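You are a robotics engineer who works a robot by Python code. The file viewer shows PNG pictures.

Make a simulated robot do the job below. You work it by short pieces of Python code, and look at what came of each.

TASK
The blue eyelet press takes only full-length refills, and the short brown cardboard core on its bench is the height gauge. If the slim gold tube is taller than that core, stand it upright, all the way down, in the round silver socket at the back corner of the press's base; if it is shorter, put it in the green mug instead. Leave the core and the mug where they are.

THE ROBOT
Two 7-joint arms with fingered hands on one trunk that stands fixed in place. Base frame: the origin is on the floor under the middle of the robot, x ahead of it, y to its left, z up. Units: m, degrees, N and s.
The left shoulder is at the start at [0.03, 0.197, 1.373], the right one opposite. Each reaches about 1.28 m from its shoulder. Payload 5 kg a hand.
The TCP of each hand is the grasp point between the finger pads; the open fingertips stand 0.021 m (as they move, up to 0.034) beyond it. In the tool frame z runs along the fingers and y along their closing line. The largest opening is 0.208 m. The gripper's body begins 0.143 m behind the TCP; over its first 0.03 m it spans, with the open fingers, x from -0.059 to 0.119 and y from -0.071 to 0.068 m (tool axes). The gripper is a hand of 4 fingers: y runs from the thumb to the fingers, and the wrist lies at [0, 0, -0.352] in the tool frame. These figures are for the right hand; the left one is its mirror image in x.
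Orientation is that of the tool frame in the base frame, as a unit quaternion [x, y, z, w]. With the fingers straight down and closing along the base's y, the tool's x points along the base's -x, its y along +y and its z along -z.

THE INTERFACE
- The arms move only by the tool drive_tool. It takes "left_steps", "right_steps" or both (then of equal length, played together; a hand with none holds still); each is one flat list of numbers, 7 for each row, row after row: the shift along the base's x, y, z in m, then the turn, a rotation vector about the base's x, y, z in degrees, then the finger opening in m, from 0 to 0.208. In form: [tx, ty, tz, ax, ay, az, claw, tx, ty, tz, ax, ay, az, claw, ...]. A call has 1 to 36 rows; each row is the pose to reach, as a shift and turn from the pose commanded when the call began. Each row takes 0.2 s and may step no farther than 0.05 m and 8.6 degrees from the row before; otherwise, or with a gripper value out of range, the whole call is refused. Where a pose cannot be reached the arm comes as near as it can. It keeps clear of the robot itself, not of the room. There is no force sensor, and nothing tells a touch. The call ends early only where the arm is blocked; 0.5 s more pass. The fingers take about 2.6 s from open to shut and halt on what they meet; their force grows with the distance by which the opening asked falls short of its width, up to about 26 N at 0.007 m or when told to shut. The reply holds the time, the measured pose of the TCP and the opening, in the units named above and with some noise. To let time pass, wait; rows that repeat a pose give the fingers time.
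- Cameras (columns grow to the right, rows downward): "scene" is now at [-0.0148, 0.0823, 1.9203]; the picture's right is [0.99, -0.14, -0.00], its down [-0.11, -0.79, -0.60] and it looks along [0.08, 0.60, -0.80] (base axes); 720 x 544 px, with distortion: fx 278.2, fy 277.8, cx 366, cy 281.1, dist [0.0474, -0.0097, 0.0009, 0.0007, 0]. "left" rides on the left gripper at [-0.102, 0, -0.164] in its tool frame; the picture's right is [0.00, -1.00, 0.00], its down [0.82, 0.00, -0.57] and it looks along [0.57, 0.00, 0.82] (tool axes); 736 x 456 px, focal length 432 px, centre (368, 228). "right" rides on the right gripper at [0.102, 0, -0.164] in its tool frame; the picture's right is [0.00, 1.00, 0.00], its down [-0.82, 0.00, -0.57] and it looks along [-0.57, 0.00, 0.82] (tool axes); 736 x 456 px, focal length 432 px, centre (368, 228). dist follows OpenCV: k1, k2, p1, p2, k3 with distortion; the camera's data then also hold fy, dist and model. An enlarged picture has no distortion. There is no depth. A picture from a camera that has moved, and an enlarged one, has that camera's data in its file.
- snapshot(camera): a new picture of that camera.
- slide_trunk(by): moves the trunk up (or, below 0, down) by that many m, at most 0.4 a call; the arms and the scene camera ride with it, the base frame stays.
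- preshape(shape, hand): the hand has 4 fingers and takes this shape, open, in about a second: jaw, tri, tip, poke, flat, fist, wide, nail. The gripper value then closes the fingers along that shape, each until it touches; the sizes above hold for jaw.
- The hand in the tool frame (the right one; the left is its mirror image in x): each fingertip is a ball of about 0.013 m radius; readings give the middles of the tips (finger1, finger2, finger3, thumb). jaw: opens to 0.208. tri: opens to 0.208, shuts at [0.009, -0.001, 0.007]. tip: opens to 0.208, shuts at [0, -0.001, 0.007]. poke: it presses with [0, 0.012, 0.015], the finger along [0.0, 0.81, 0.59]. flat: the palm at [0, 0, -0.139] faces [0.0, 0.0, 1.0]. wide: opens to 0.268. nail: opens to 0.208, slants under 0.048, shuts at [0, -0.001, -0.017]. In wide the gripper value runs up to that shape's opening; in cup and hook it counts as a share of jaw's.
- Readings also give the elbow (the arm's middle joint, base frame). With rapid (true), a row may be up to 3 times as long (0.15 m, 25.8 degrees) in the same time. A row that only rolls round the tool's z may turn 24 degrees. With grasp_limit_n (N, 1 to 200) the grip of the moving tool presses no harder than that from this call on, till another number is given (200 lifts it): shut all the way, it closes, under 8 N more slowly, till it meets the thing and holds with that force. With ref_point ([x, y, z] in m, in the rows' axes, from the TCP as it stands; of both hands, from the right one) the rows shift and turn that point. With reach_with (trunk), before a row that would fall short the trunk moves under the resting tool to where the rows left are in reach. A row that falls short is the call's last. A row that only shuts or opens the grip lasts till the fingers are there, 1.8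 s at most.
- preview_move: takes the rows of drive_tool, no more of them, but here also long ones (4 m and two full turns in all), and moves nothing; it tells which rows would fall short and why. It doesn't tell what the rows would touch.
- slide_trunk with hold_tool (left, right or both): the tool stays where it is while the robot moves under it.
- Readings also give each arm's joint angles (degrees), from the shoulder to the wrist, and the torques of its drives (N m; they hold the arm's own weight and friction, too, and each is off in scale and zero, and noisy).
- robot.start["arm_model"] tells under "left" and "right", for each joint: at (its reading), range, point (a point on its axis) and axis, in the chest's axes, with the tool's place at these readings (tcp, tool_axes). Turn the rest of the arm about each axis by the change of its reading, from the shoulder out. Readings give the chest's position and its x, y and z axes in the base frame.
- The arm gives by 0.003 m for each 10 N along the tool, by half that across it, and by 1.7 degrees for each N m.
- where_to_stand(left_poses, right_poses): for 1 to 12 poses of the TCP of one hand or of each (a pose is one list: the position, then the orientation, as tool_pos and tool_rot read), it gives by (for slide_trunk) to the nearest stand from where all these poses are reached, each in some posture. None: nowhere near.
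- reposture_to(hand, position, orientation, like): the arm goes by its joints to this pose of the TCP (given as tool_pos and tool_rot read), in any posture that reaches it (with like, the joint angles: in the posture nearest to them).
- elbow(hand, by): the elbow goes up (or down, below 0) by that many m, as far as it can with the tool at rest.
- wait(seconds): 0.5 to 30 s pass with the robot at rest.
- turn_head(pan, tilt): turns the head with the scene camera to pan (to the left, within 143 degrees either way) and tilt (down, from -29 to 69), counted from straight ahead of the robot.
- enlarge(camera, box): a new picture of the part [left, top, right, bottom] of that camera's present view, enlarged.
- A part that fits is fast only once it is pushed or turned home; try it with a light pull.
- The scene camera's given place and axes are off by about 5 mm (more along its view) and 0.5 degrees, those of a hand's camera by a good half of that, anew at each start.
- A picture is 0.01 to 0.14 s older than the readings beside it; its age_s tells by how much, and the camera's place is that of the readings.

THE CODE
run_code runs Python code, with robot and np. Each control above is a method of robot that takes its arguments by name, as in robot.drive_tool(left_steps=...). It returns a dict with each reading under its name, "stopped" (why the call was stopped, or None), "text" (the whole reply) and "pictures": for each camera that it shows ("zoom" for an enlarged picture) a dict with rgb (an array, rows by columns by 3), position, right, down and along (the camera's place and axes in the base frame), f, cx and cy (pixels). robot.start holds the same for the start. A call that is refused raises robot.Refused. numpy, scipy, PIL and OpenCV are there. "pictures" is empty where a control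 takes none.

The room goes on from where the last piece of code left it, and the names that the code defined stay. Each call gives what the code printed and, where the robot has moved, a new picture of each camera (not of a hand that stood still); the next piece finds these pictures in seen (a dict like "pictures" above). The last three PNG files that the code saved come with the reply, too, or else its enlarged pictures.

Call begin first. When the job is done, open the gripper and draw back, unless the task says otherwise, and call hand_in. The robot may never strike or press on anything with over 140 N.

Request:
begin()

```text
The code runs in /workdir/runs/start0.
clock: 0.0
left_tool_pos: [0.0433, 0.7621, 1.1045]
left_tool_rot: [0.0, 1.0, 0.0, -0.001]
left_grip_width: 0.2077
left_shape: jaw
left_fingertips: [[-0.0369, 0.1167, 0.0078], [0.0, 0.1173, 0.0079], [0.037, 0.1177, 0.0076], [0.0004, -0.1196, 0.0058]]
left_joint angles: [78.1, 6.8, -11.6, 115.0, 2.0, 38.2, -0.7]
left_joint torques: [-1.35, -43.31, 0.0, -9.7, 0.24, 0.21, 0.72]
left_elbow: [0.0427, 0.4501, 1.7789]
right_tool_pos: [0.6455, 0.0995, 1.1088]
right_tool_rot: [0.0, 1.0, 0.0, 0.0]
right_grip_width: 0.2078
right_shape: jaw
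right_fingertips: [[0.037, 0.1155, 0.0082], [0.0003, 0.1158, 0.0085], [-0.0367, 0.1157, 0.0094], [0.0, -0.1191, 0.006]]
right_joint angles: [-29.1, 45.9, -3.5, 95.1, -20.2, 49.9, -49.0]
right_joint torques: [-15.13, -48.26, 6.76, -14.7, 0.06, -0.05, -0.01]
right_elbow: [0.3585, -0.1341, 1.719]
trunk travel left (down, up): [-0.225, 0.265]
chest position: [0.003, 0.0052, 1.3715]
chest axes: [[1.0, 0.0, -0.0023], [0.0, 1.0, -0.0028], [0.0023, 0.0028, 1.0]]
head pan, tilt: [82.2, 52.6]
at 0 s; pictures: scene, right, left
```

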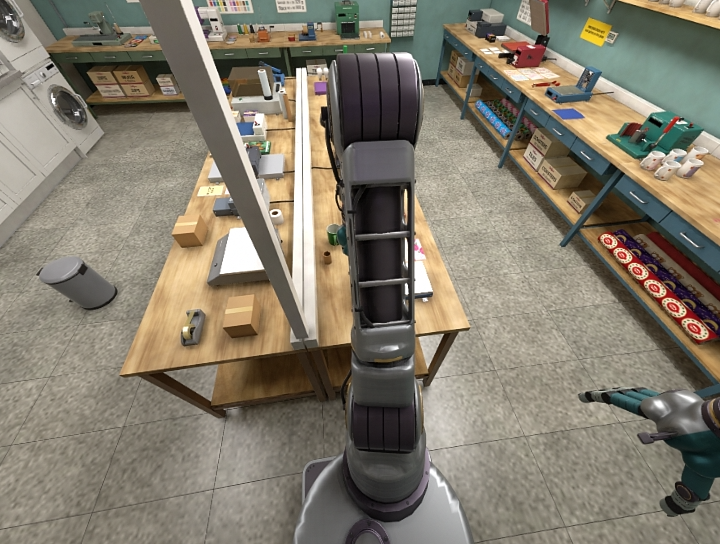

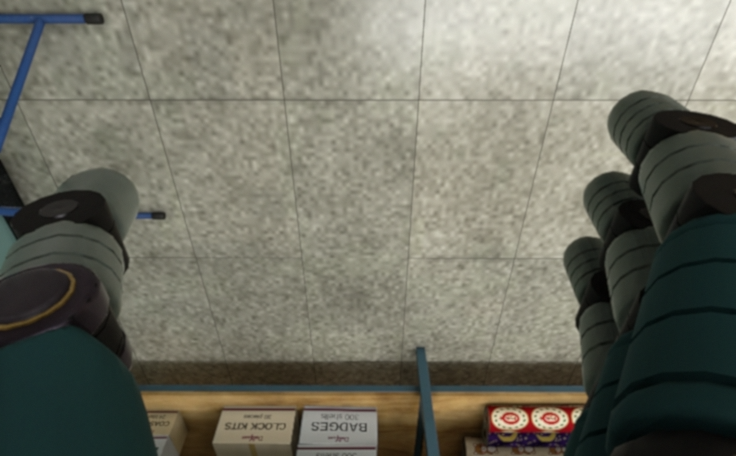

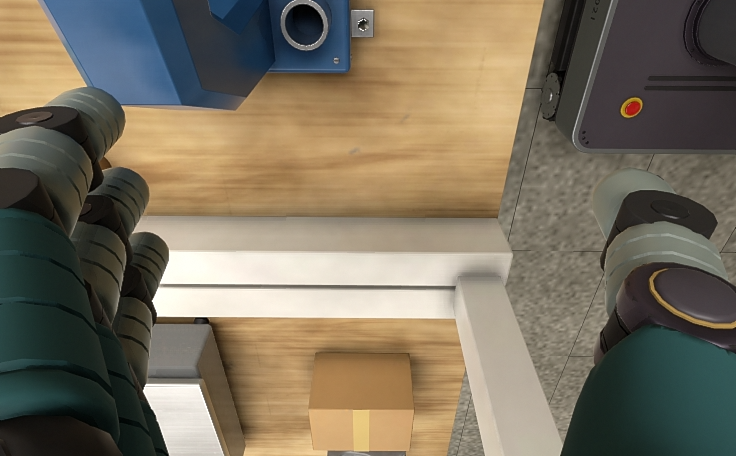

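```python
s=robot.start
for k,v in s.items():
    if k!='pictures': print(k, v)
for k,p in s['pictures'].items():
    print(k,{a:b for a,b in p.items() if a!='rgb'})
r=robot.enlarge(camera='scene',box=[290,180,480,340])
```

```text
stopped None
text clock: 0.0
left_tool_pos: [0.0433, 0.7621, 1.1045]
left_tool_rot: [0.0, 1.0, 0.0, -0.001]
left_grip_width: 0.2077
left_shape: jaw
left_fingertips: [[-0.0369, 0.1167, 0.0078], [0.0, 0.1173, 0.0079], [0.037, 0.1177, 0.0076], [0.0004, -0.1196, 0.0058]]
left_joint angles: [78.1, 6.8, -11.6, 115.0, 2.0, 38.2, -0.7]
left_joint torques: [-1.35, -43.31, 0.0, -9.7, 0.24, 0.21, 0.72]
left_elbow: [0.0427, 0.4501, 1.7789]
right_tool_pos: [0.6455, 0.0995, 1.1088]
right_tool_rot: [0.0, 1.0, 0.0, 0.0]
right_grip_width: 0.2078
right_shape: jaw
right_fingertips: [[0.037, 0.1155, 0.0082], [0.0003, 0.1158, 0.0085], [-0.0367, 0.1157, 0.0094], [0.0, -0.1191, 0.006]]
right_joint angles: [-29.1, 45.9, -3.5, 95.1, -20.2, 49.9, -49.0]
right_joint torques: [-15.13, -48.26, 6.76, -14.7, 0.06, -0.05, -0.01]
right_elbow: [0.3585, -0.1341, 1.719]
trunk travel left (down, up): [-0.225, 0.265]
chest position: [0.003, 0.0052, 1.3715]
chest axes: [[1.0, 0.0, -0.0023], [0.0, 1.0, -0.0028], [0.0023, 0.0028, 1.0]]
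head pan, tilt: [82.2, 52.6]
clock 0.0
left_tool_pos [0.0433, 0.7621, 1.1045]
left_tool_rot [0.0, 1.0, 0.0, -0.001]
left_grip_width 0.2077
left_shape jaw
left_fingertips [[-0.0369, 0.1167, 0.0078], [0.0, 0.1173, 0.0079], [0.037, 0.1177, 0.0076], [0.0004, -0.1196, 0.0058]]
left_joint angles [78.1, 6.8, -11.6, 115.0, 2.0, 38.2, -0.7]
left_joint torques [-1.35, -43.31, 0.0, -9.7, 0.24, 0.21, 0.72]
left_elbow [0.0427, 0.4501, 1.7789]
right_tool_pos [0.6455, 0.0995, 1.1088]
right_tool_rot [0.0, 1.0, 0.0, 0.0]
right_grip_width 0.2078
right_shape jaw
right_fingertips [[0.037, 0.1155, 0.0082], [0.0003, 0.1158, 0.0085], [-0.0367, 0.1157, 0.0094], [0.0, -0.1191, 0.006]]
right_joint angles [-29.1, 45.9, -3.5, 95.1, -20.2, 49.9, -49.0]
right_joint torques [-15.13, -48.26, 6.76, -14.7, 0.06, -0.05, -0.01]
right_elbow [0.3585, -0.1341, 1.719]
trunk travel left (down, up) [-0.225, 0.265]
chest position [0.003, 0.0052, 1.3715]
chest axes [[1.0, 0.0, -0.0023], [0.0, 1.0, -0.0028], [0.0023, 0.0028, 1.0]]
head pan, tilt [82.2, 52.6]
arm_model {'left': {'at': [78.14, 6.83, -11.56, 114.95, 1.97, 38.21, -0.72], 'range': [[-129.0, 129.0], [-84.0, 118.0], [-147.0, 147.0], [2.0, 147.0], [-164.0, 164.0], [-115.0, 115.0], [-172.0, 172.0]], 'point': [[0.0272, 0.1325, -0.1651], [0.0268, 0.193, 0.0023], [0.0301, 0.2572, 0.1306], [0.0378, 0.4455, 0.4108], [0.038, 0.5672, 0.3269], [0.0365, 0.754, 0.0918], [0.0367, 0.7543, 0.0218]], 'axis': [[-0.0022, 0.3403, 0.9403], [-0.9785, 0.1933, -0.0722], [-0.0224, -0.4473, -0.8941], [-0.9998, 0.0144, 0.0179], [0.0051, -0.6221, 0.783], [-0.9999, -0.0126, -0.0036], [-0.0035, -0.0045, 1.0]], 'slides': [False, False, False, False, False, False, False], 'tcp': [0.0377, 0.7556, -0.2603], 'tool_axes': [[-1.0, 0.0, -0.0035], [0.0, 1.0, 0.0045], [0.0035, 0.0045, -1.0]]},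 'right': {'at': [-29.15, 45.87, -3.52, 95.13, -20.19, 49.89, -48.98], 'range': [[-129.0, 129.0], [-84.0, 118.0], [-147.0, 147.0], [2.0, 147.0], [-164.0, 164.0], [-115.0, 115.0], [-172.0, 172.0]], 'point': [[0.0272, -0.1392, -0.1658], [0.0269, -0.2007, 0.0012], [0.1166, -0.1882, 0.1125], [0.3534, -0.1367, 0.3476], [0.4646, -0.0596, 0.2884], [0.6387, 0.092, 0.0964], [0.639, 0.0923, 0.0264]], 'axis': [[0.0021, 0.3455, -0.9384], [-0.4878, 0.8196, 0.3007], [0.6251, 0.0875, 0.7757], [-0.4494, 0.8528, 0.266], [0.5798, 0.505, -0.6394], [-0.6563, 0.7545, 0.0007], [0.0044, 0.0047, -1.0]], 'slides': [False, False, False, False, False, False, False], 'tcp': [0.6403, 0.0937, -0.2558], 'tool_axes': [[-1.0, 0.0001, -0.0044], [0.0001, 1.0, 0.0047], [0.0044, 0.0047, -1.0]]}}
scene {'position': array([-0.0148,  0.0823,  1.9203]), 'right': array([ 0.9907, -0.1359, -0.0019]), 'down': array([-0.1094, -0.7891, -0.6045]), 'along': array([ 0.0806,  0.5991, -0.7966]), 'f': 278.2, 'cx': 366.0, 'cy': 281.1, 'fy': 277.8, 'dist': array([ 0.0474, -0.0097,  0.0009,  0.0007,  0.    ]), 'model': 'radial', 'age_s': 0.092}
right {'position': array([0.5442, 0.1004, 1.2732]), 'right': array([ 0.0049,  1.    , -0.0022]), 'down': array([ 0.821 , -0.0028,  0.5708]), 'along': array([ 0.5708, -0.0046, -0.821 ]), 'f': 432.1, 'cx': 368.0, 'cy': 228.0, 'age_s': 0.081}
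left {'position': array([0.1442, 0.7634, 1.269 ]), 'right': array([ 4.e-03, -1.e+00,  5.e-04]), 'down': array([-0.82  , -0.0031,  0.5724]), 'along': array([-0.5724, -0.0028, -0.82  ]), 'f': 432.1, 'cx': 368.0, 'cy': 228.0, 'age_s': 0.08}
at 0 s; pictures: 002_zoom.png
```

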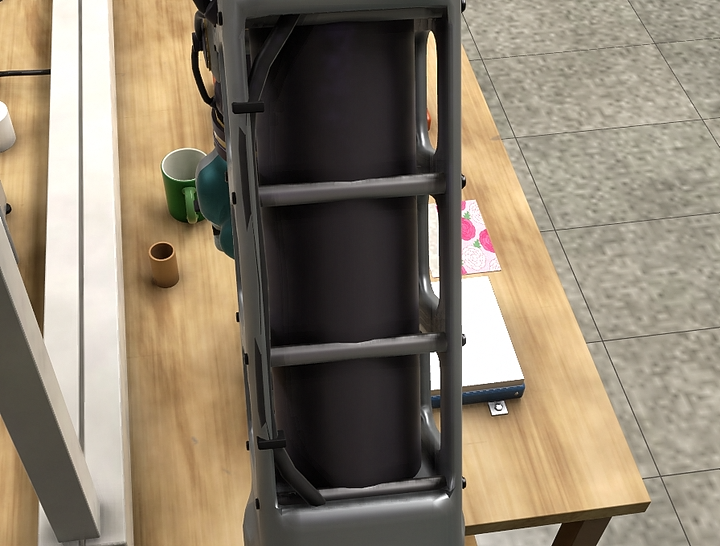

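```python
import numpy as np, cv2
from scipy.spatial.transform import Rotation as R
from PIL import Image
np.set_printoptions(precision=4,suppress=True)
def ray(p,u,v):
    fy=p.get('fy',p['f'])
    if p.get('dist') is not None and np.any(np.abs(p['dist'])>0):
        K=np.array([[p['f'],0,p['cx']],[0,fy,p['cy']],[0,0,1.]])
        x,y=cv2.undistortPoints(np.array([[[u,v]]],float),K,np.array(p['dist']))[0,0]
    else:
        x=(u-p['cx'])/p['f']; y=(v-p['cy'])/fy
    d=x*np.array(p['right'])+y*np.array(p['down'])+np.array(p['along'])
    return np.array(p['position']),d/np.linalg.norm(d)
def onz(p,u,v,z):
    o,d=ray(p,u,v); return o+d*(z-o[2])/d[2]
def tri(*obs):
    A=np.zeros((3,3));b=np.zeros(3);rs=[]
    for p,u,v in obs:
        o,d=ray(p,u,v);M=np.eye(3)-np.outer(d,d);A+=M;b+=M@o;rs.append((o,M))
    X=np.linalg.solve(A,b)
    return X,[round(float(np.linalg.norm(M@(X-o))),4) for o,M in rs]
def proj(p,X):
    d=np.array(X)-p['position']
    x=d@p['right']/(d@p['along']);y=d@p['down']/(d@p['along'])
    if p.get('dist') is not None:
        k1,k2,p1,p2,k3=p['dist'];r2=x*x+y*y;c=1+k1*r2+k2*r2*r2+k3*r2**3
        x,y=x*c+2*p1*x*y+p2*(r2+2*x*x),y*c+p1*(r2+2*y*y)+2*p2*x*y
    return np.array([p['cx']+p['f']*x,p['cy']+p.get('fy',p['f'])*y])
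S0=robot.start['pictures']; Z0=r['pictures']['zoom']
print(tri((S0['left'],498,217),(S0['scene'],317,347)))
print(tri((S0['left'],410,353),(S0['scene'],258,333)))
cmd={'left':[np.array([0.0433,0.7621,1.1045]),R.from_quat([0,1,0,0]),0.208],'right':[np.array([0.6455,0.0995,1.1088]),R.from_quat([0,1,0,0]),0.208]}
last=robot.start
def rows_to(h,pos=None,rot=None,g=None,step=0.04,ang=7,n=None):
    p0,r0,g0=cmd[h]
    pos=p0 if pos is None else np.array(pos,float); rot=r0 if rot is None else rot; g=g0 if g is None else g
    rv=(rot*r0.inv()).as_rotvec(degrees=True); d=pos-p0
    if n is None: n=int(max(1,np.ceil(np.linalg.norm(d)/step),np.ceil(np.linalg.norm(rv)/ang)))
    rows=[]
    for i in range(1,n+1):
        rows+=list(d*i/n)+list(rv*i/n)+[g]
    return [float(x) for x in rows],pos,rot,g
def show(r,h):
    print('stopped',r['stopped'],'|',r[h+'_tool_pos'],r[h+'_tool_rot'],'g',r[h+'_grip_width'],'\n  q',r[h+'_joint angles'],'tq',r[h+'_joint torques'],'elb',r[h+'_elbow'])
def move(h,pos=None,rot=None,g=None,step=0.04,ang=7,n=None,**kw):
    global last
    rows,pos,rot,g=rows_to(h,pos,rot,g,step,ang,n)
    r=robot.drive_tool(**{h+'_steps':rows},**kw); last=r
    cmd[h]=[pos,rot,g]
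    show(r,h)
    if r['stopped'] or np.linalg.norm(np.array(r[h+'_tool_pos'])-pos)>0.01: print(r['text'])
    return r
def preview(h,pos=None,rot=None,g=None,step=0.04,ang=7):
    rows,*_=rows_to(h,pos,rot,g,step,ang)
    r=robot.preview_move(**{h+'_steps':rows}); print(r['text']); return r
preview('left',[0.2,0.76,1.3])
```

```text
(array([-0.1557,  0.5974,  0.8134]), [0.0006, 0.0006])
(array([-0.4038,  0.6939,  0.8243]), [0.0016, 0.0016])
every row is in reach
left fingertips at the last pose, as now bent (base frame): [[0.235, 0.875, 1.294], [0.198, 0.875, 1.294], [0.161, 0.875, 1.294], [0.198, 0.638, 1.296]]
at 0 s; pictures: scene
```

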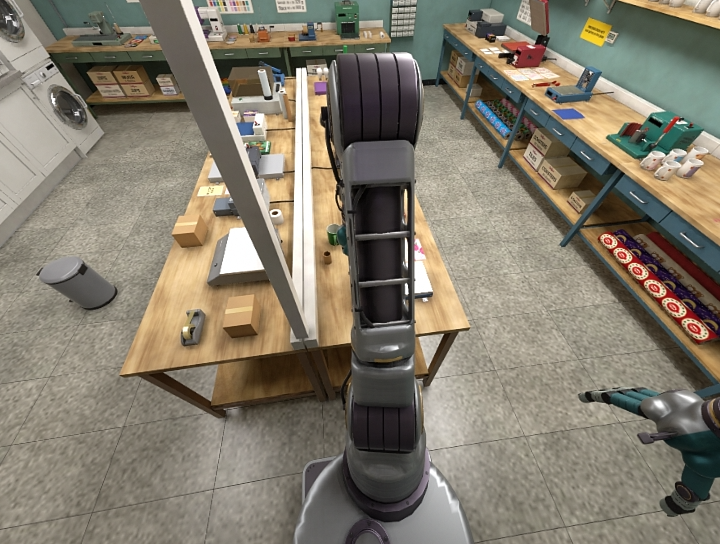

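```python
r=move('left',[0.0433,0.7621,1.28])
A1=r['pictures']
r=move('left',[0.40,0.80,1.28])
A2=r['pictures']
Image.fromarray(A1['left']['rgb']).save('a1.png')
```

```text
stopped None | [0.0403, 0.7596, 1.283] [0.0, 1.0, 0.001, -0.001] g 0.2077 
  q [75.1, -6.3, -12.6, 106.7, -2.4, 59.3, 3.0] tq [-0.2, -37.12, 1.0, -12.08, 0.08, 0.52, 0.73] elb [0.0202, 0.3563, 1.8244]
stopped None | [0.4, 0.7975, 1.2836] [0.0, 1.0, -0.001, -0.001] g 0.2077 
  q [57.5, 13.3, 6.8, 82.3, -15.0, 69.3, 42.4] tq [-8.68, -53.87, 7.29, -12.86, 0.33, 0.37, 0.61] elb [0.1169, 0.4721, 1.7563]
Traceback (most recent call last):
  File "code3", line 5, in <module>
    Image.fromarray(A1['left']['rgb']).save('a1.png')
                    ~~^^^^^^^^
KeyError: 'left'
at 5 s; pictures: scene, left
```

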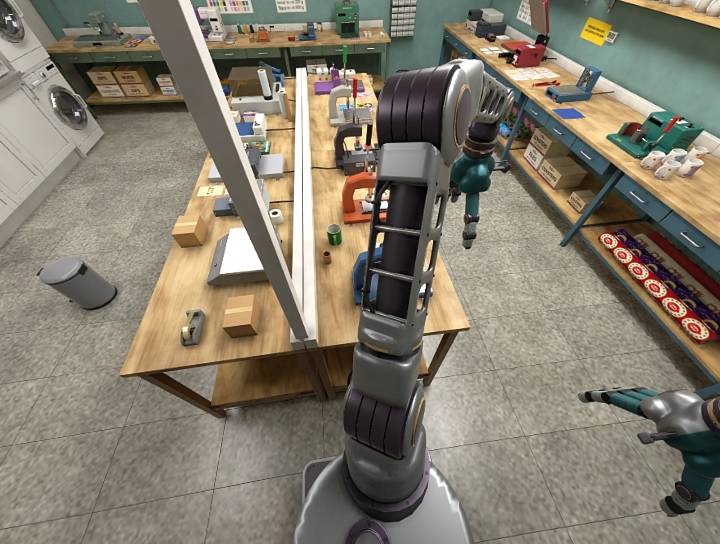

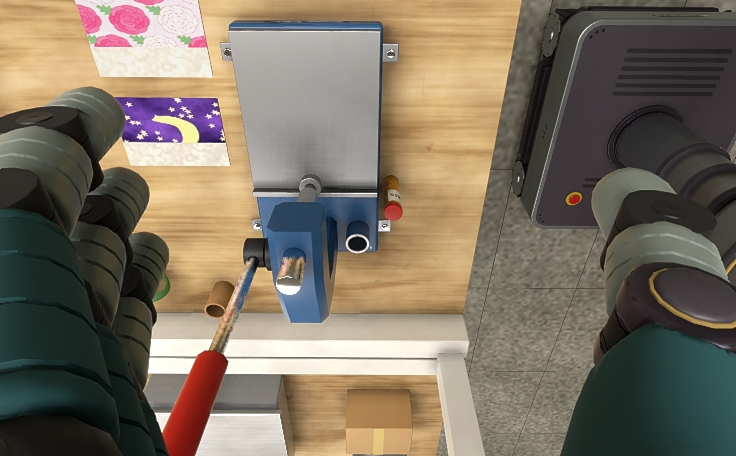

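```python
B=dict(seen)
print({a:b for a,b in B['left'].items() if a!='rgb'})
z1=robot.enlarge(camera='left',box=[320,160,440,280])['pictures']['zoom']
z2=robot.enlarge(camera='left',box=[150,230,300,350])['pictures']['zoom']
z3=robot.enlarge(camera='scene',box=[300,200,460,340])['pictures']['zoom']
```

```text
{'position': array([0.5021, 0.7996, 1.4464]), 'right': array([ 0.0058, -1.    ,  0.0023]), 'down': array([-0.82  , -0.0034,  0.5724]), 'along': array([-0.5723, -0.0052, -0.82  ]), 'f': 432.1, 'cx': 368.0, 'cy': 228.0, 'age_s': 0.081}
at 5 s; pictures: 008_zoom.png, 009_zoom.png, 010_zoom.png
```

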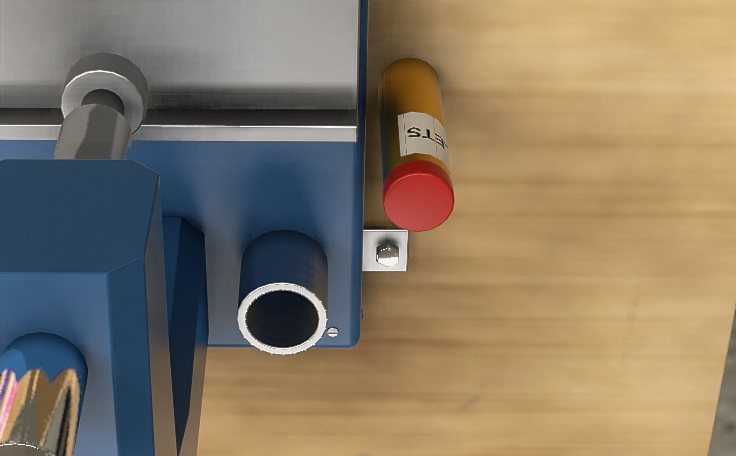

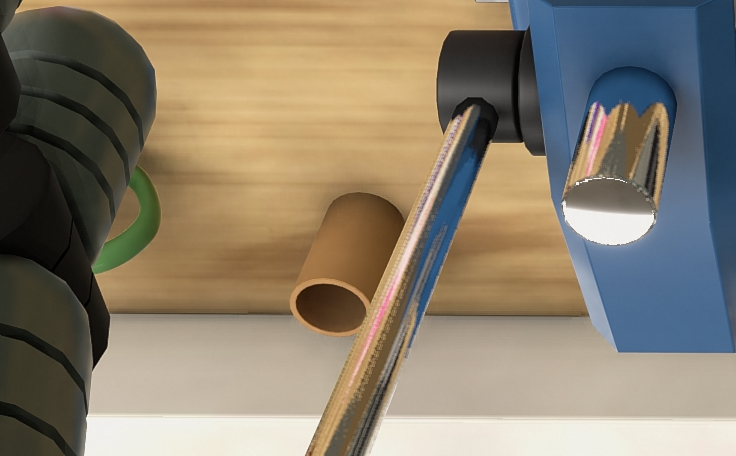

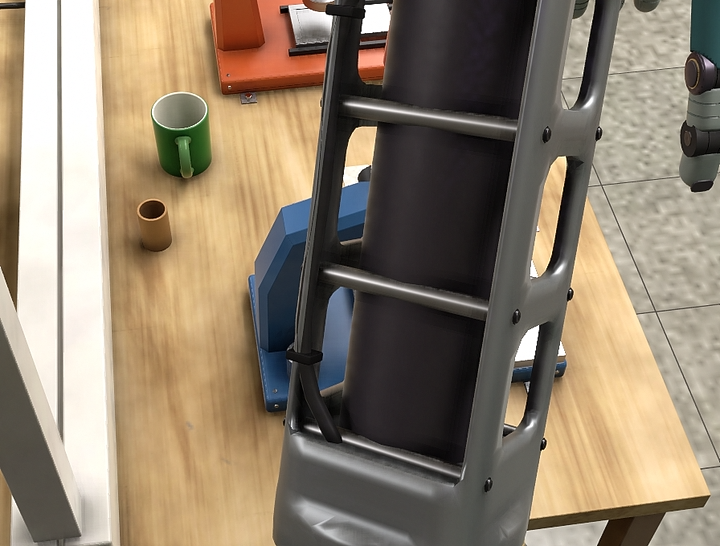

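```python
r=move('left',[0.42,0.60,1.28])
C={'left':robot.snapshot(camera='left')['pictures']['left']}
Image.fromarray(C['left']['rgb']).save('c_left.png')
r=move('left',[0.62,0.55,1.28])
```

```text
stopped None | [0.4183, 0.5975, 1.2806] [0.0, 1.0, 0.004, -0.001] g 0.2077 
  q [46.6, -0.1, 10.4, 107.9, -19.0, 60.9, 61.5] tq [-8.45, -37.77, 6.95, -10.8, -0.03, 0.42, 0.97] elb [0.0618, 0.3841, 1.816]
stopped None | [0.616, 0.5489, 1.2826] [0.0, 1.0, -0.001, -0.003] g 0.2077 
  q [35.4, 18.9, 17.5, 86.4, -26.1, 70.6, 78.6] tq [-14.6, -48.88, 11.44, -10.05, 0.18, 0.56, 0.61] elb [0.1977, 0.444, 1.7496]
at 9 s; pictures: scene, left, c_left.png
```

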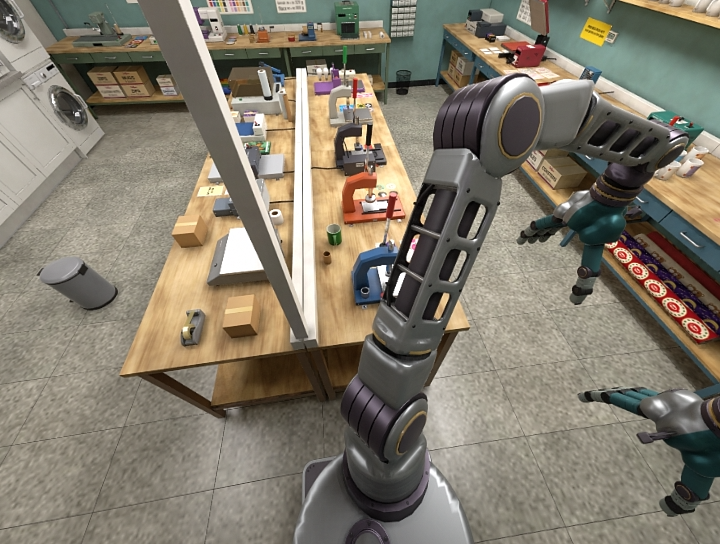

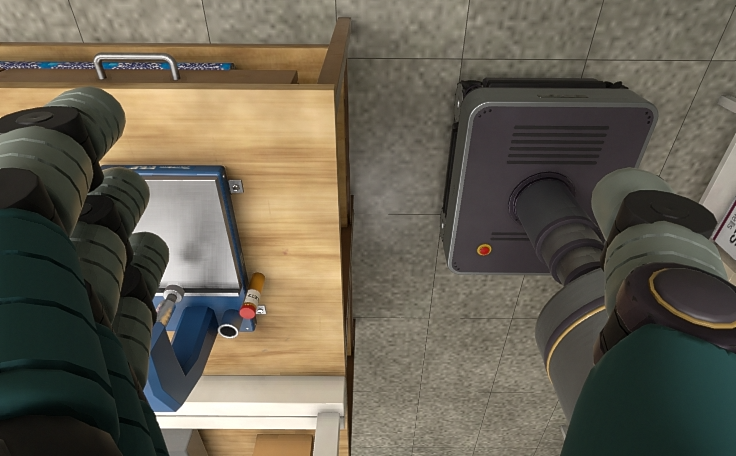

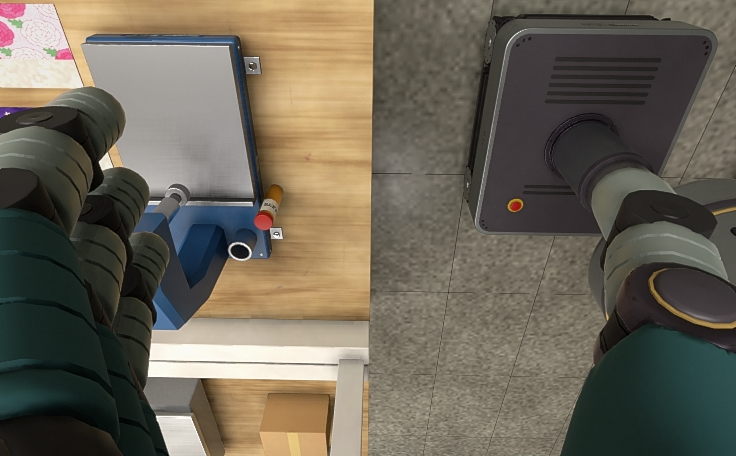

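```python
D=dict(seen)
z4=robot.enlarge(camera='left',box=[200,260,300,350])['pictures']['zoom']
z5=robot.enlarge(camera='scene',box=[310,215,430,315])['pictures']['zoom']
z6=robot.enlarge(camera='scene',box=[340,180,440,270])['pictures']['zoom']
for z in (z1,z2,z4,z5): print({a:b for a,b in z.items() if a!='rgb'})
```

```text
{'position': array([0.5021, 0.7996, 1.4464]), 'right': array([ 0.0058, -1.    ,  0.0023]), 'down': array([-0.82  , -0.0034,  0.5724]), 'along': array([-0.5723, -0.0052, -0.82  ]), 'f': 1641.9, 'cx': 322.4, 'cy': 258.4, 'age_s': 0.081}
{'position': array([0.5021, 0.7996, 1.4464]), 'right': array([ 0.0058, -1.    ,  0.0023]), 'down': array([-0.82  , -0.0034,  0.5724]), 'along': array([-0.5723, -0.0052, -0.82  ]), 'f': 1641.9, 'cx': 911.4, 'cy': -7.6, 'age_s': 0.081}
{'position': array([0.7185, 0.5509, 1.4464]), 'right': array([ 0.0046, -1.    ,  0.0016]), 'down': array([-0.8181, -0.0028,  0.5751]), 'along': array([-0.5751, -0.0039, -0.8181]), 'f': 2189.2, 'cx': 965.9, 'cy': -162.1, 'age_s': 0.091}
{'position': array([-0.0131,  0.0812,  1.9202]), 'right': array([ 0.9907, -0.136 , -0.003 ]), 'down': array([-0.11  , -0.7887, -0.6048]), 'along': array([ 0.0799,  0.5995, -0.7964]), 'f': 1521.2, 'cx': 338.4, 'cy': 361.1, 'age_s': 0.069}
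at 9 s; pictures: 015_zoom.png, 016_zoom.png, 017_zoom.png
```

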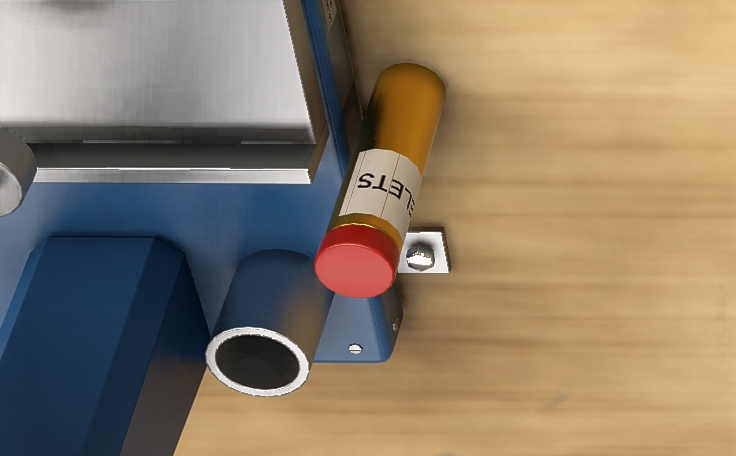

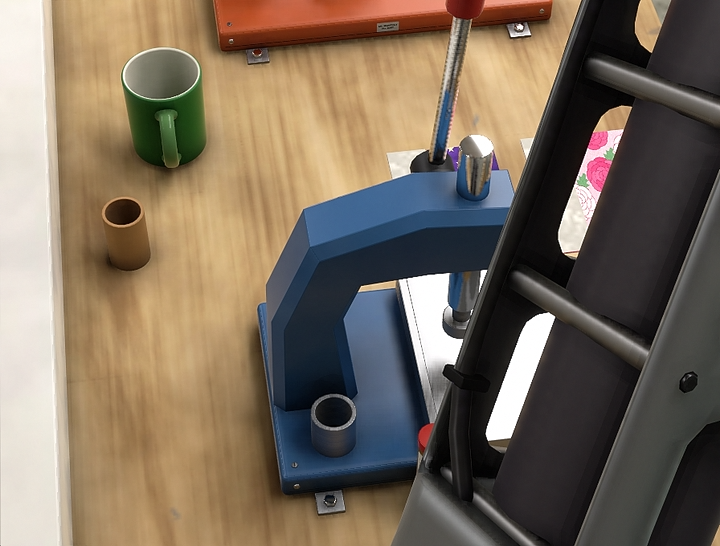

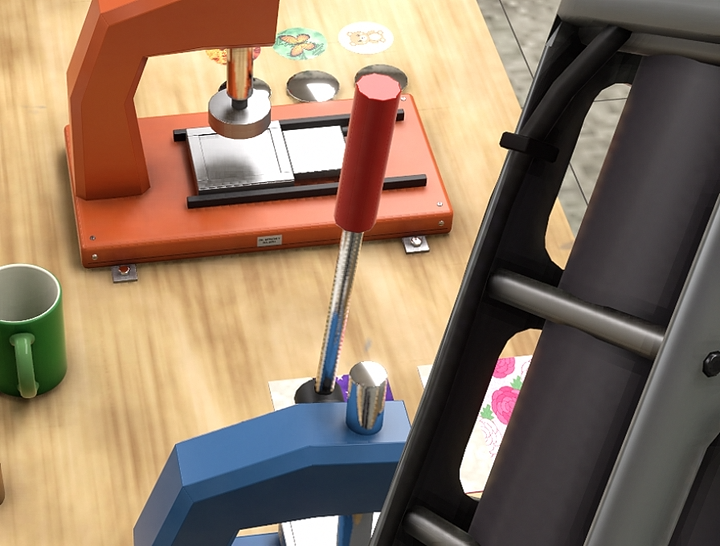

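```python
print('tube top',tri((z1,419,201),(z4,356,268),(C['left'],263.5,222)))
print('socket top',tri((z1,282.5,318.5),(z4,258,361),(z5,333,413),(S0['left'],304,25)))
print('socket top hand only',tri((z1,282.5,318.5),(z4,258,361),(S0['left'],304,25)))
print('bolt',tri((z1,387,255),(z4,421,261),(z5,330,500),(S0['left'],362,24)))
print('screw',tri((z1,333,331),(z4,355,349),(z5,295,465),(S0['left'],336,61)))
print('table mark',tri((z1,472,402),(z4,556,402),(z5,175,514),(S0['left'],354,151)))
print('core top',tri((z2,331,307),(z5,123,211)))
print('lever knob base',tri((B['left'],211,358),(z6,355,222)))
print('lever hub',tri((z2,473,110),(z6,326,390)))
print('ram top',tri((z2,609,211),(z5,476,151)))
print('col back top corner near',tri((z2,722,351),(z5,310,243)))
```

```text
tube top (array([0.1543, 0.7594, 0.9079]), [0.0009, 0.0015, 0.0007])
socket top (array([0.0779, 0.8138, 0.8811]), [0.0018, 0.0016, 0.0034, 0.002])
socket top hand only (array([0.0777, 0.8146, 0.8823]), [0.0017, 0.0011, 0.001])
bolt (array([0.0685, 0.7665, 0.82  ]), [0.0015, 0.0009, 0.0029, 0.0022])
screw (array([0.0414, 0.7914, 0.8428]), [0.0014, 0.0016, 0.0037, 0.0025])
table mark (array([-0.0545,  0.7486,  0.805 ]), [0.0344, 0.0238, 0.0253, 0.033])
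core top (array([-0.0848,  1.0768,  0.8725]), [0.0034, 0.0034])
lever knob base (array([0.1925, 0.9324, 1.1987]), [0.0034, 0.0034])
lever hub (array([0.1805, 0.9311, 1.047 ]), [0.0028, 0.0028])
ram top (array([0.196 , 0.8776, 1.1089]), [0.0036, 0.0036])
col back top corner near (array([0.0679, 0.8612, 1.0425]), [0.0026, 0.0026])
at 9 s; pictures: none, as the robot has not moved
```

```python
def drawcyl(p,c,rad,z0,z1_,img=None,col=(0,255,0)):
    img=p['rgb'].copy() if img is None else img
    for z in (z0,z1_):
        pts=np.array([proj(p,[c[0]+rad*np.cos(a),c[1]+rad*np.sin(a),z]) for a in np.linspace(0,2*np.pi,60)])
        cv2.polylines(img,[np.round(pts*16).astype(np.int32)],True,col,1,cv2.LINE_AA,4)
    return img
def dia(p,X,px): return px*((np.array(X)-p['position'])@p['along'])/p['f']
T=np.array([0.1543,0.7594,0.9079]);SO=np.array([0.0777,0.8146,0.8823]);CO=np.array([-0.0848,1.0768,0.8725])
print('cap dia',dia(z1,T,71),dia(z4,T,81))
print('sock outer',dia(z1,SO,90),dia(z4,SO,105),'inner',dia(z1,SO,73),dia(z4,SO,85))
print('core',dia(z2,CO,80),dia(z5,CO,43))
ims=[]
for p in (z1,z4,z2,z5):
    im=drawcyl(p,T,0.014,0.812,T[2]); im=drawcyl(p,SO,0.019,0.843,SO[2],im); im=drawcyl(p,CO,0.0195,0.812,CO[2],im)
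    ims.append(cv2.resize(im,(736,456)) if im.shape[0]!=456 else im)
Image.fromarray(np.vstack([np.hstack(ims[:2]),np.hstack(ims[2:])])).save('o.png')
```

```text
cap dia 0.027710928546196473 0.028275449808149097
sock outer 0.038664431938607705 0.03976042175223826 inner 0.03136115035020402 0.032187008085145255
core 0.03922477276326207 0.040295445010518
at 9 s; pictures: o.png
```

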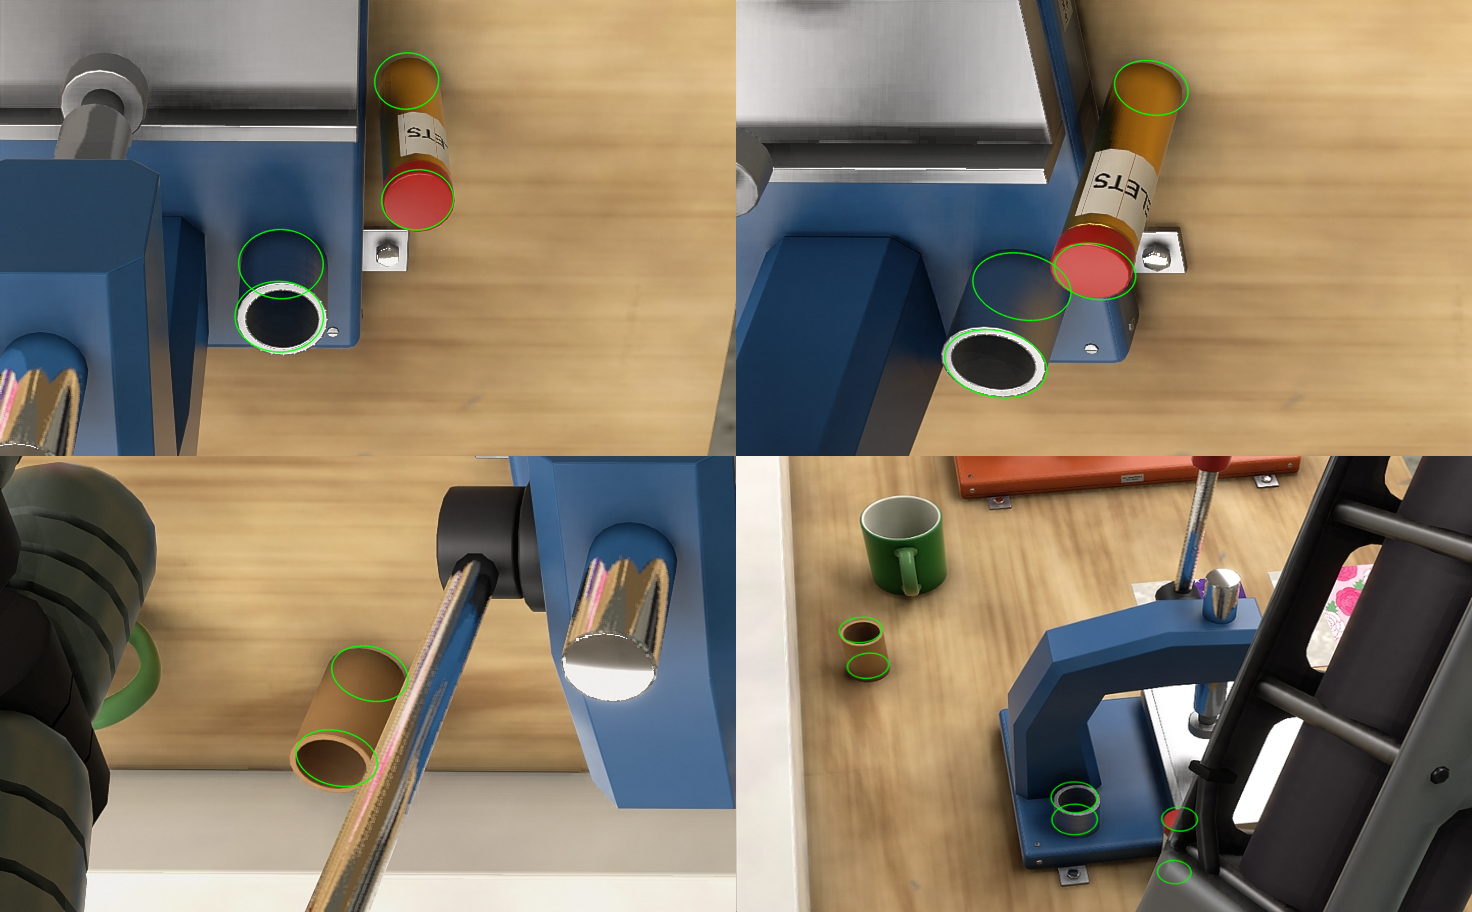

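```python
def rotL(phi,p):
    f,p=np.radians([phi,p])
    z=np.array([-np.sin(f)*np.cos(p),np.cos(f)*np.cos(p),-np.sin(p)]);y=np.array([-np.cos(f),-np.sin(f),0]);x=np.cross(y,z)
    return R.from_matrix(np.c_[x,y,z])
r=robot.preshape(shape='tip',hand='left');print(r['left_fingertips'],r['left_grip_width'])
r=move('left',g=0.07,n=1);print(r['left_fingertips'])
print('post',tri((S0['left'],457,277),(B['left'],438,355),(C['left'],338,360)), tri((S0['left'],512,252),(B['left'],469,339),(C['left'],369,347)))
print('rail',onz(S0['left'],300,217,0.812))
print('col foot near-front',tri((z1,206,228),(z4,186,255)), 'col foot back', onz(z5,286,411,0.840),onz(z5,357,396,0.840))
RG=rotL(15,35)
print(RG.as_quat())
preview('left',[0.3,0.6,1.1],RG)
print(robot.where_to_stand(left_poses=[[0.154,0.759,0.886]+list(RG.as_quat()),[0.078,0.815,0.915]+list(RG.as_quat()),[0.078,0.815,0.98]+list(RG.as_quat())])['text'])
zz=robot.enlarge(camera='scene',box=[500,170,680,320])
```

```text
[[-0.0367, 0.1598, -0.0162], [0.0, 0.1173, 0.0079], [0.0373, 0.1592, -0.0162], [0.0001, -0.1194, 0.0068]] 0.2078
stopped None | [0.6175, 0.548, 1.282] [0.0, 1.0, -0.001, -0.001] g 0.0686 
  q [35.4, 18.8, 17.5, 86.5, -26.1, 70.4, 78.7] tq [-16.55, -50.39, 10.97, -10.22, -0.09, 0.51, 0.57] elb [0.1931, 0.4446, 1.7509]
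[[-0.0371, 0.1636, -0.0194], [-0.0005, 0.0471, 0.0084], [0.0371, 0.1644, -0.0192], [0.0003, -0.0502, 0.0059]]
post (array([-0.1849,  0.6587,  0.8947]), [0.0011, 0.0015, 0.0009]) (array([-0.1593,  0.5976,  0.88  ]), [0.0006, 0.0021, 0.0015])
rail [-0.1581  0.8481  0.812 ]
col foot near-front (array([0.1018, 0.8469, 0.8496]), [0.0002, 0.0002]) col foot back [0.0427 0.8466 0.84  ] [0.1062 0.854  0.84  ]
[ 0.7037 -0.54   -0.3663 -0.2811]
left hand would fall short: row 14, 15, 16, 17 (row 14: the arm would meet the other arm; short by 0.021 m and 6.0 degrees; another posture of the arm reaches the last pose; with reach_with the robot looks for a place from which the rows are in reach)
left fingertips at the last pose, as now bent (base frame): [[0.139, 0.562, 1.143], [0.251, 0.593, 1.097], [0.15, 0.521, 1.082], [0.345, 0.616, 1.098]]
by: 0.0
at 14 s; pictures: scene, left, 022_zoom.png
```

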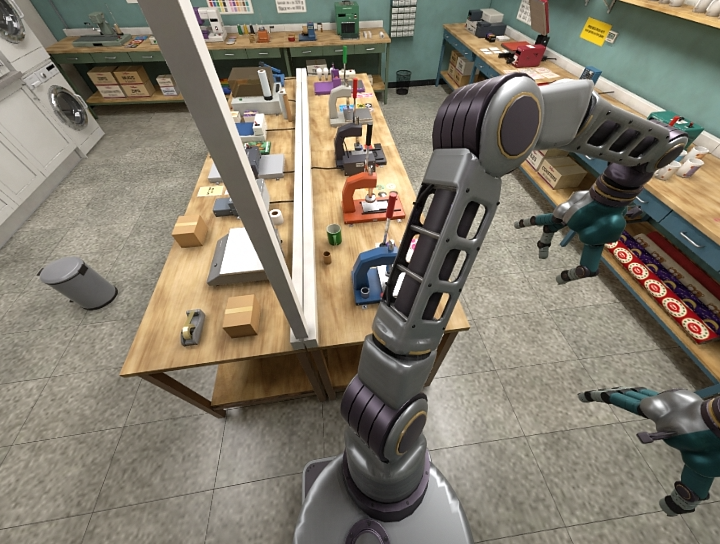

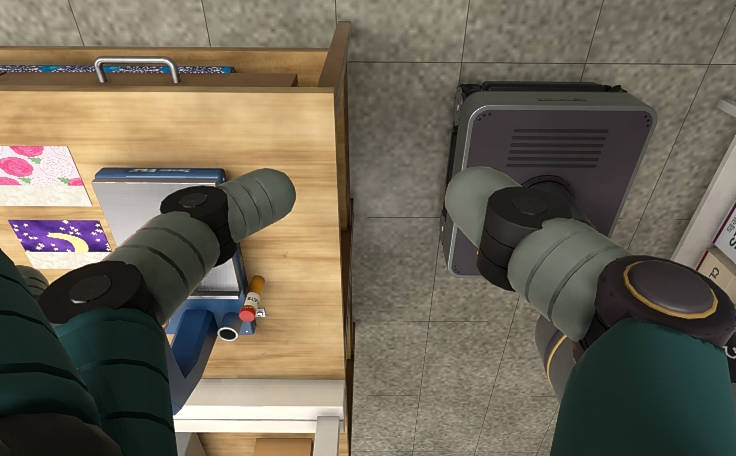

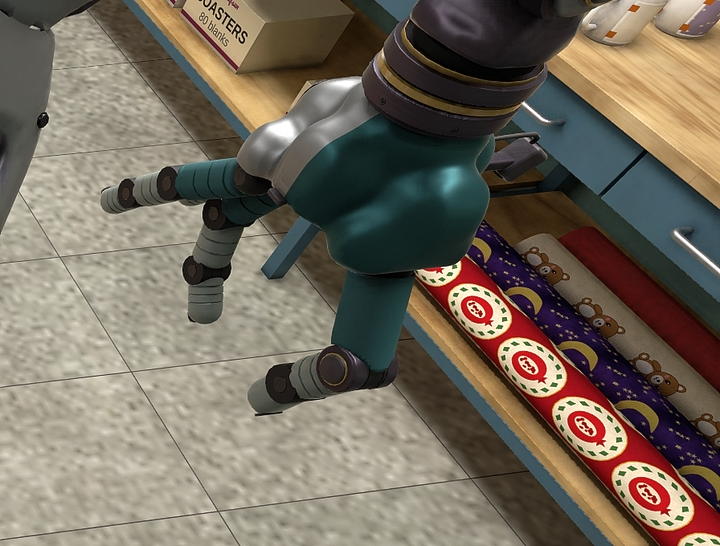

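```python
r=move('right',[0.66,-0.15,1.11])
RG=rotL(0,35)
preview('left',[0.35,0.62,1.2],rotL(0,75))
preview('left',[0.2,0.66,1.05],RG)
```

```text
stopped None | [0.6557, -0.1517, 1.1131] [0.0, 1.0, 0.0, 0.0] g 0.2078 
  q [-11.0, 33.4, -5.6, 104.9, -23.6, 46.4, -66.6] tq [-15.78, -41.19, 8.64, -14.22, 0.02, 0.01, 0.04] elb [0.3253, -0.2768, 1.7437]
every row is in reach
left fingertips at the last pose, as now bent (base frame): [[0.184, 0.649, 1.23], [0.301, 0.621, 1.194], [0.184, 0.578, 1.211], [0.398, 0.62, 1.196]]
left hand would fall short: row 10, 11, 12, 13, 14, 15 (row 10: joint 4 at its end (1 is at the shoulder); short by 0.023 m and 5.0 degrees; the last pose is in reach with the trunk moved by 0.15 m; with reach_with the robot looks for a place from which the rows are in reach)
left fingertips at the last pose, as now bent (base frame): [[0.034, 0.664, 1.093], [0.151, 0.665, 1.047], [0.034, 0.622, 1.032], [0.248, 0.663, 1.048]]
at 16 s; pictures: scene, right
```

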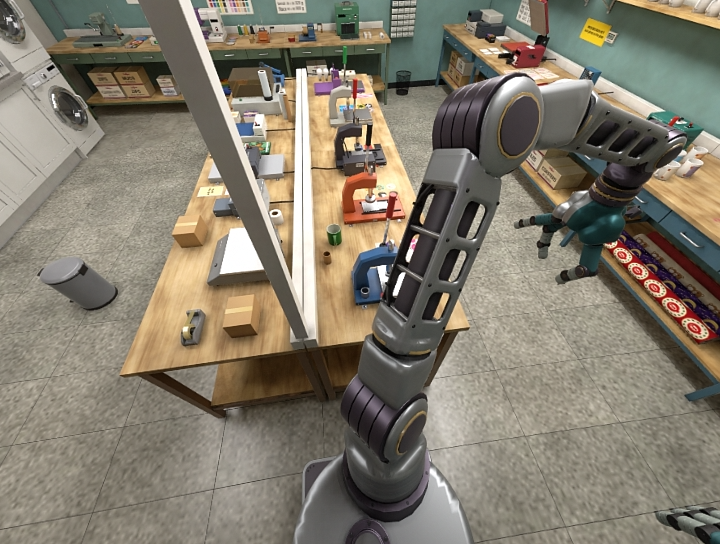

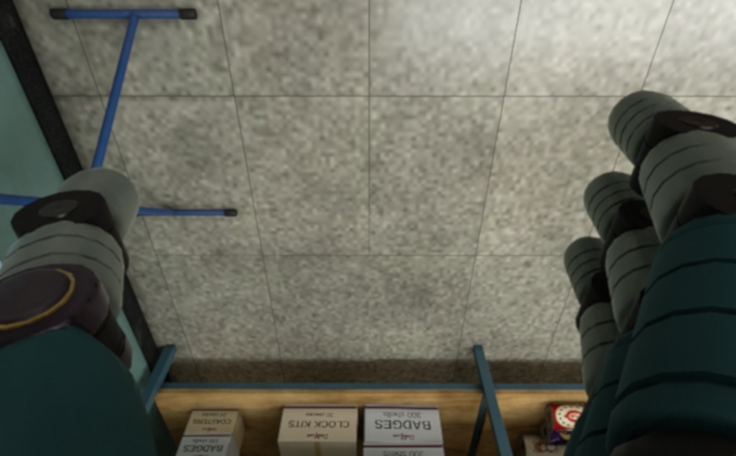

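```python
r=robot.slide_trunk(by=0.18); print(r['text'])
for h in cmd: cmd[h][0]=cmd[h][0]+[0,0,0.18]
preview('left',[0.35,0.62,1.2],rotL(0,70))
preview('left',[0.2,0.66,1.03],RG)
```

```text
clock: 18.9
left_tool_pos: [0.6185, 0.5505, 1.4606]
left_tool_rot: [0.0, 1.0, -0.001, -0.001]
left_grip_width: 0.0686
left_shape: tip
left_fingertips: [[-0.0371, 0.1636, -0.0194], [-0.0005, 0.0471, 0.0084], [0.0371, 0.1644, -0.0192], [0.0003, -0.0502, 0.0059]]
left_joint angles: [36.4, 19.0, 18.6, 86.6, -26.4, 70.4, 78.8]
left_joint torques: [-15.8, -51.5, 11.36, -11.21, 0.08, 0.43, 0.5]
left_elbow: [0.1955, 0.4426, 1.9295]
right_tool_pos: [0.6565, -0.1511, 1.2913]
right_tool_rot: [0.0, 1.0, 0.0, -0.001]
right_grip_width: 0.2078
right_shape: jaw
right_fingertips: [[0.0372, 0.1165, 0.0095], [-0.0006, 0.1169, 0.0094], [-0.0371, 0.1177, 0.0094], [0.0, -0.1191, 0.006]]
right_joint angles: [-11.9, 33.6, -6.6, 104.8, -22.9, 46.3, -67.1]
right_joint torques: [-15.44, -42.82, 7.76, -13.41, 0.05, 0.21, 0.02]
right_elbow: [0.3236, -0.2717, 1.9212]
trunk travel left (down, up): [-0.405, 0.085]
chest position: [0.0053, 0.0026, 1.5503]
chest axes: [[1.0, 0.0, -0.0041], [0.0, 1.0, -0.0015], [0.0041, 0.0015, 1.0]]
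head pan, tilt: [82.2, 52.6]
every row is in reach
left fingertips at the last pose, as now bent (base frame): [[0.183, 0.647, 1.232], [0.3, 0.621, 1.194], [0.183, 0.577, 1.207], [0.397, 0.621, 1.196]]
left hand would fall short: row 11, 12, 13, 14, 15, 16 (row 11: joint 4 at its end (1 is at the shoulder); short by 0.037 m and 6.0 degrees; another posture of the arm reaches the last pose; with reach_with the robot looks for a place from which the rows are in reach)
left fingertips at the last pose, as now bent (base frame): [[0.033, 0.664, 1.073], [0.15, 0.665, 1.027], [0.033, 0.622, 1.012], [0.247, 0.664, 1.028]]
at 19 s; pictures: scene, right, left
```

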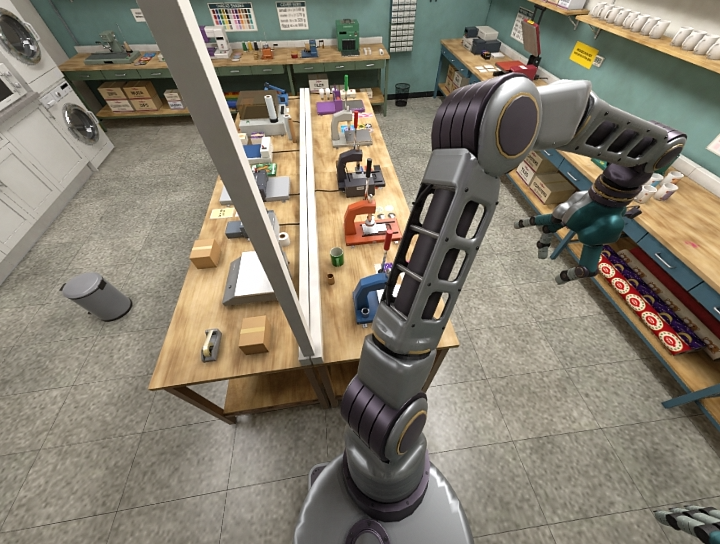

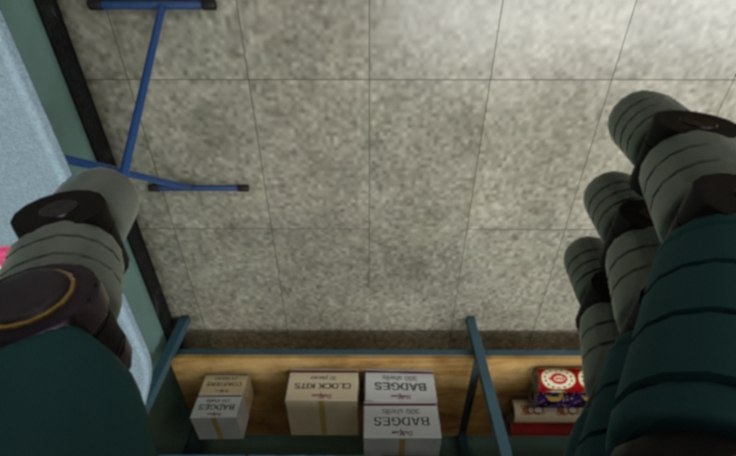

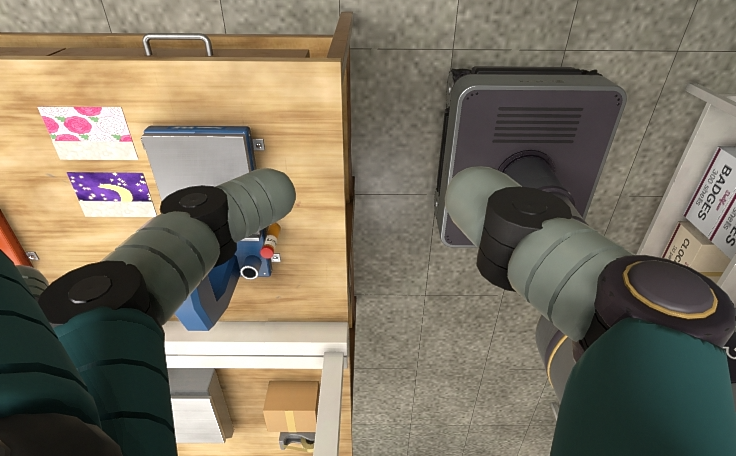

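```python
r=move('left',[0.35,0.66,1.2],rotL(0,70))
preview('left',[0.2,0.70,1.0],rotL(0,45))
preview('left',[0.154,0.72,0.95],RG)
```

```text
stopped None | [0.3453, 0.658, 1.2023] [0.699, -0.694, -0.12, -0.123] g 0.0686 
  q [-4.8, 27.6, -60.0, 131.2, -39.5, 4.2, 173.4] tq [-12.04, -24.54, -2.26, -5.12, -0.04, 0.62, 0.41] elb [0.2727, 0.3542, 1.9358]
every row is in reach
left fingertips at the last pose, as now bent (base frame): [[0.033, 0.711, 1.041], [0.15, 0.704, 0.996], [0.033, 0.659, 0.989], [0.247, 0.703, 0.998]]
every row is in reach
left fingertips at the last pose, as now bent (base frame): [[-0.013, 0.724, 0.993], [0.104, 0.725, 0.947], [-0.013, 0.682, 0.932], [0.201, 0.724, 0.948]]
at 23 s; pictures: scene, left
```

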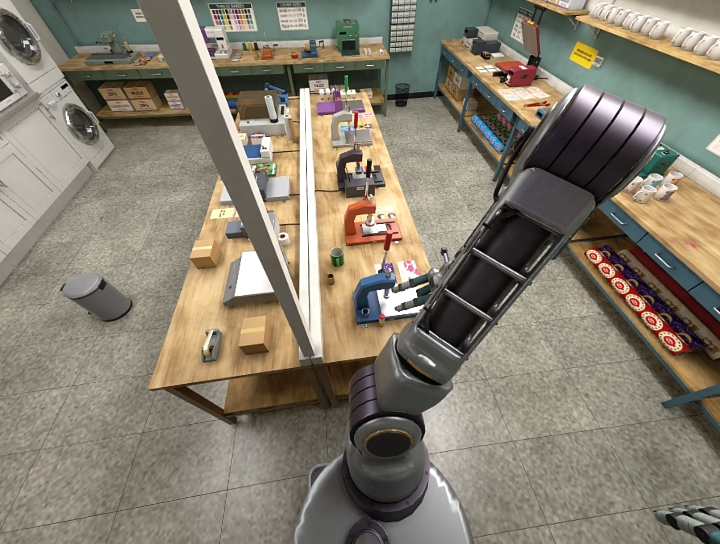

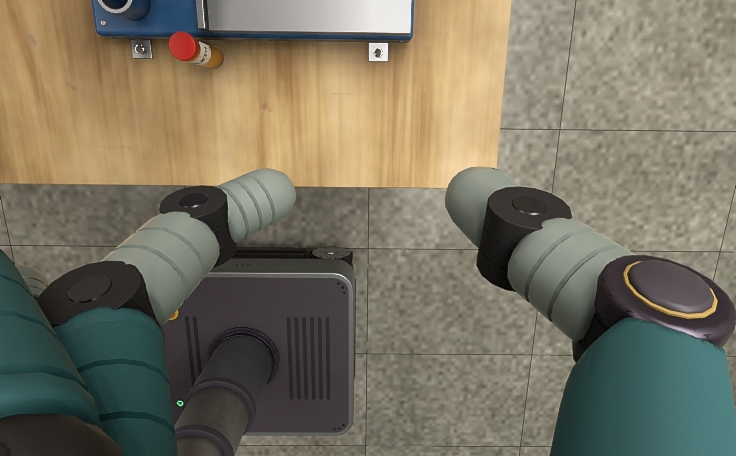

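```python
E=dict(seen)
r=move('left',[0.2,0.70,1.0],rotL(0,45),step=0.03,ang=5)
```

```text
stopped None | [0.198, 0.6982, 1.0014] [-0.653, 0.654, 0.27, 0.269] g 0.0686 
  q [14.5, 76.0, -49.2, 136.1, 15.8, -54.2, 150.2] tq [-12.43, -36.7, -11.55, 7.54, 2.7, -1.04, 0.32] elb [0.4783, 0.3681, 1.5851]
at 26 s; pictures: scene, left
```

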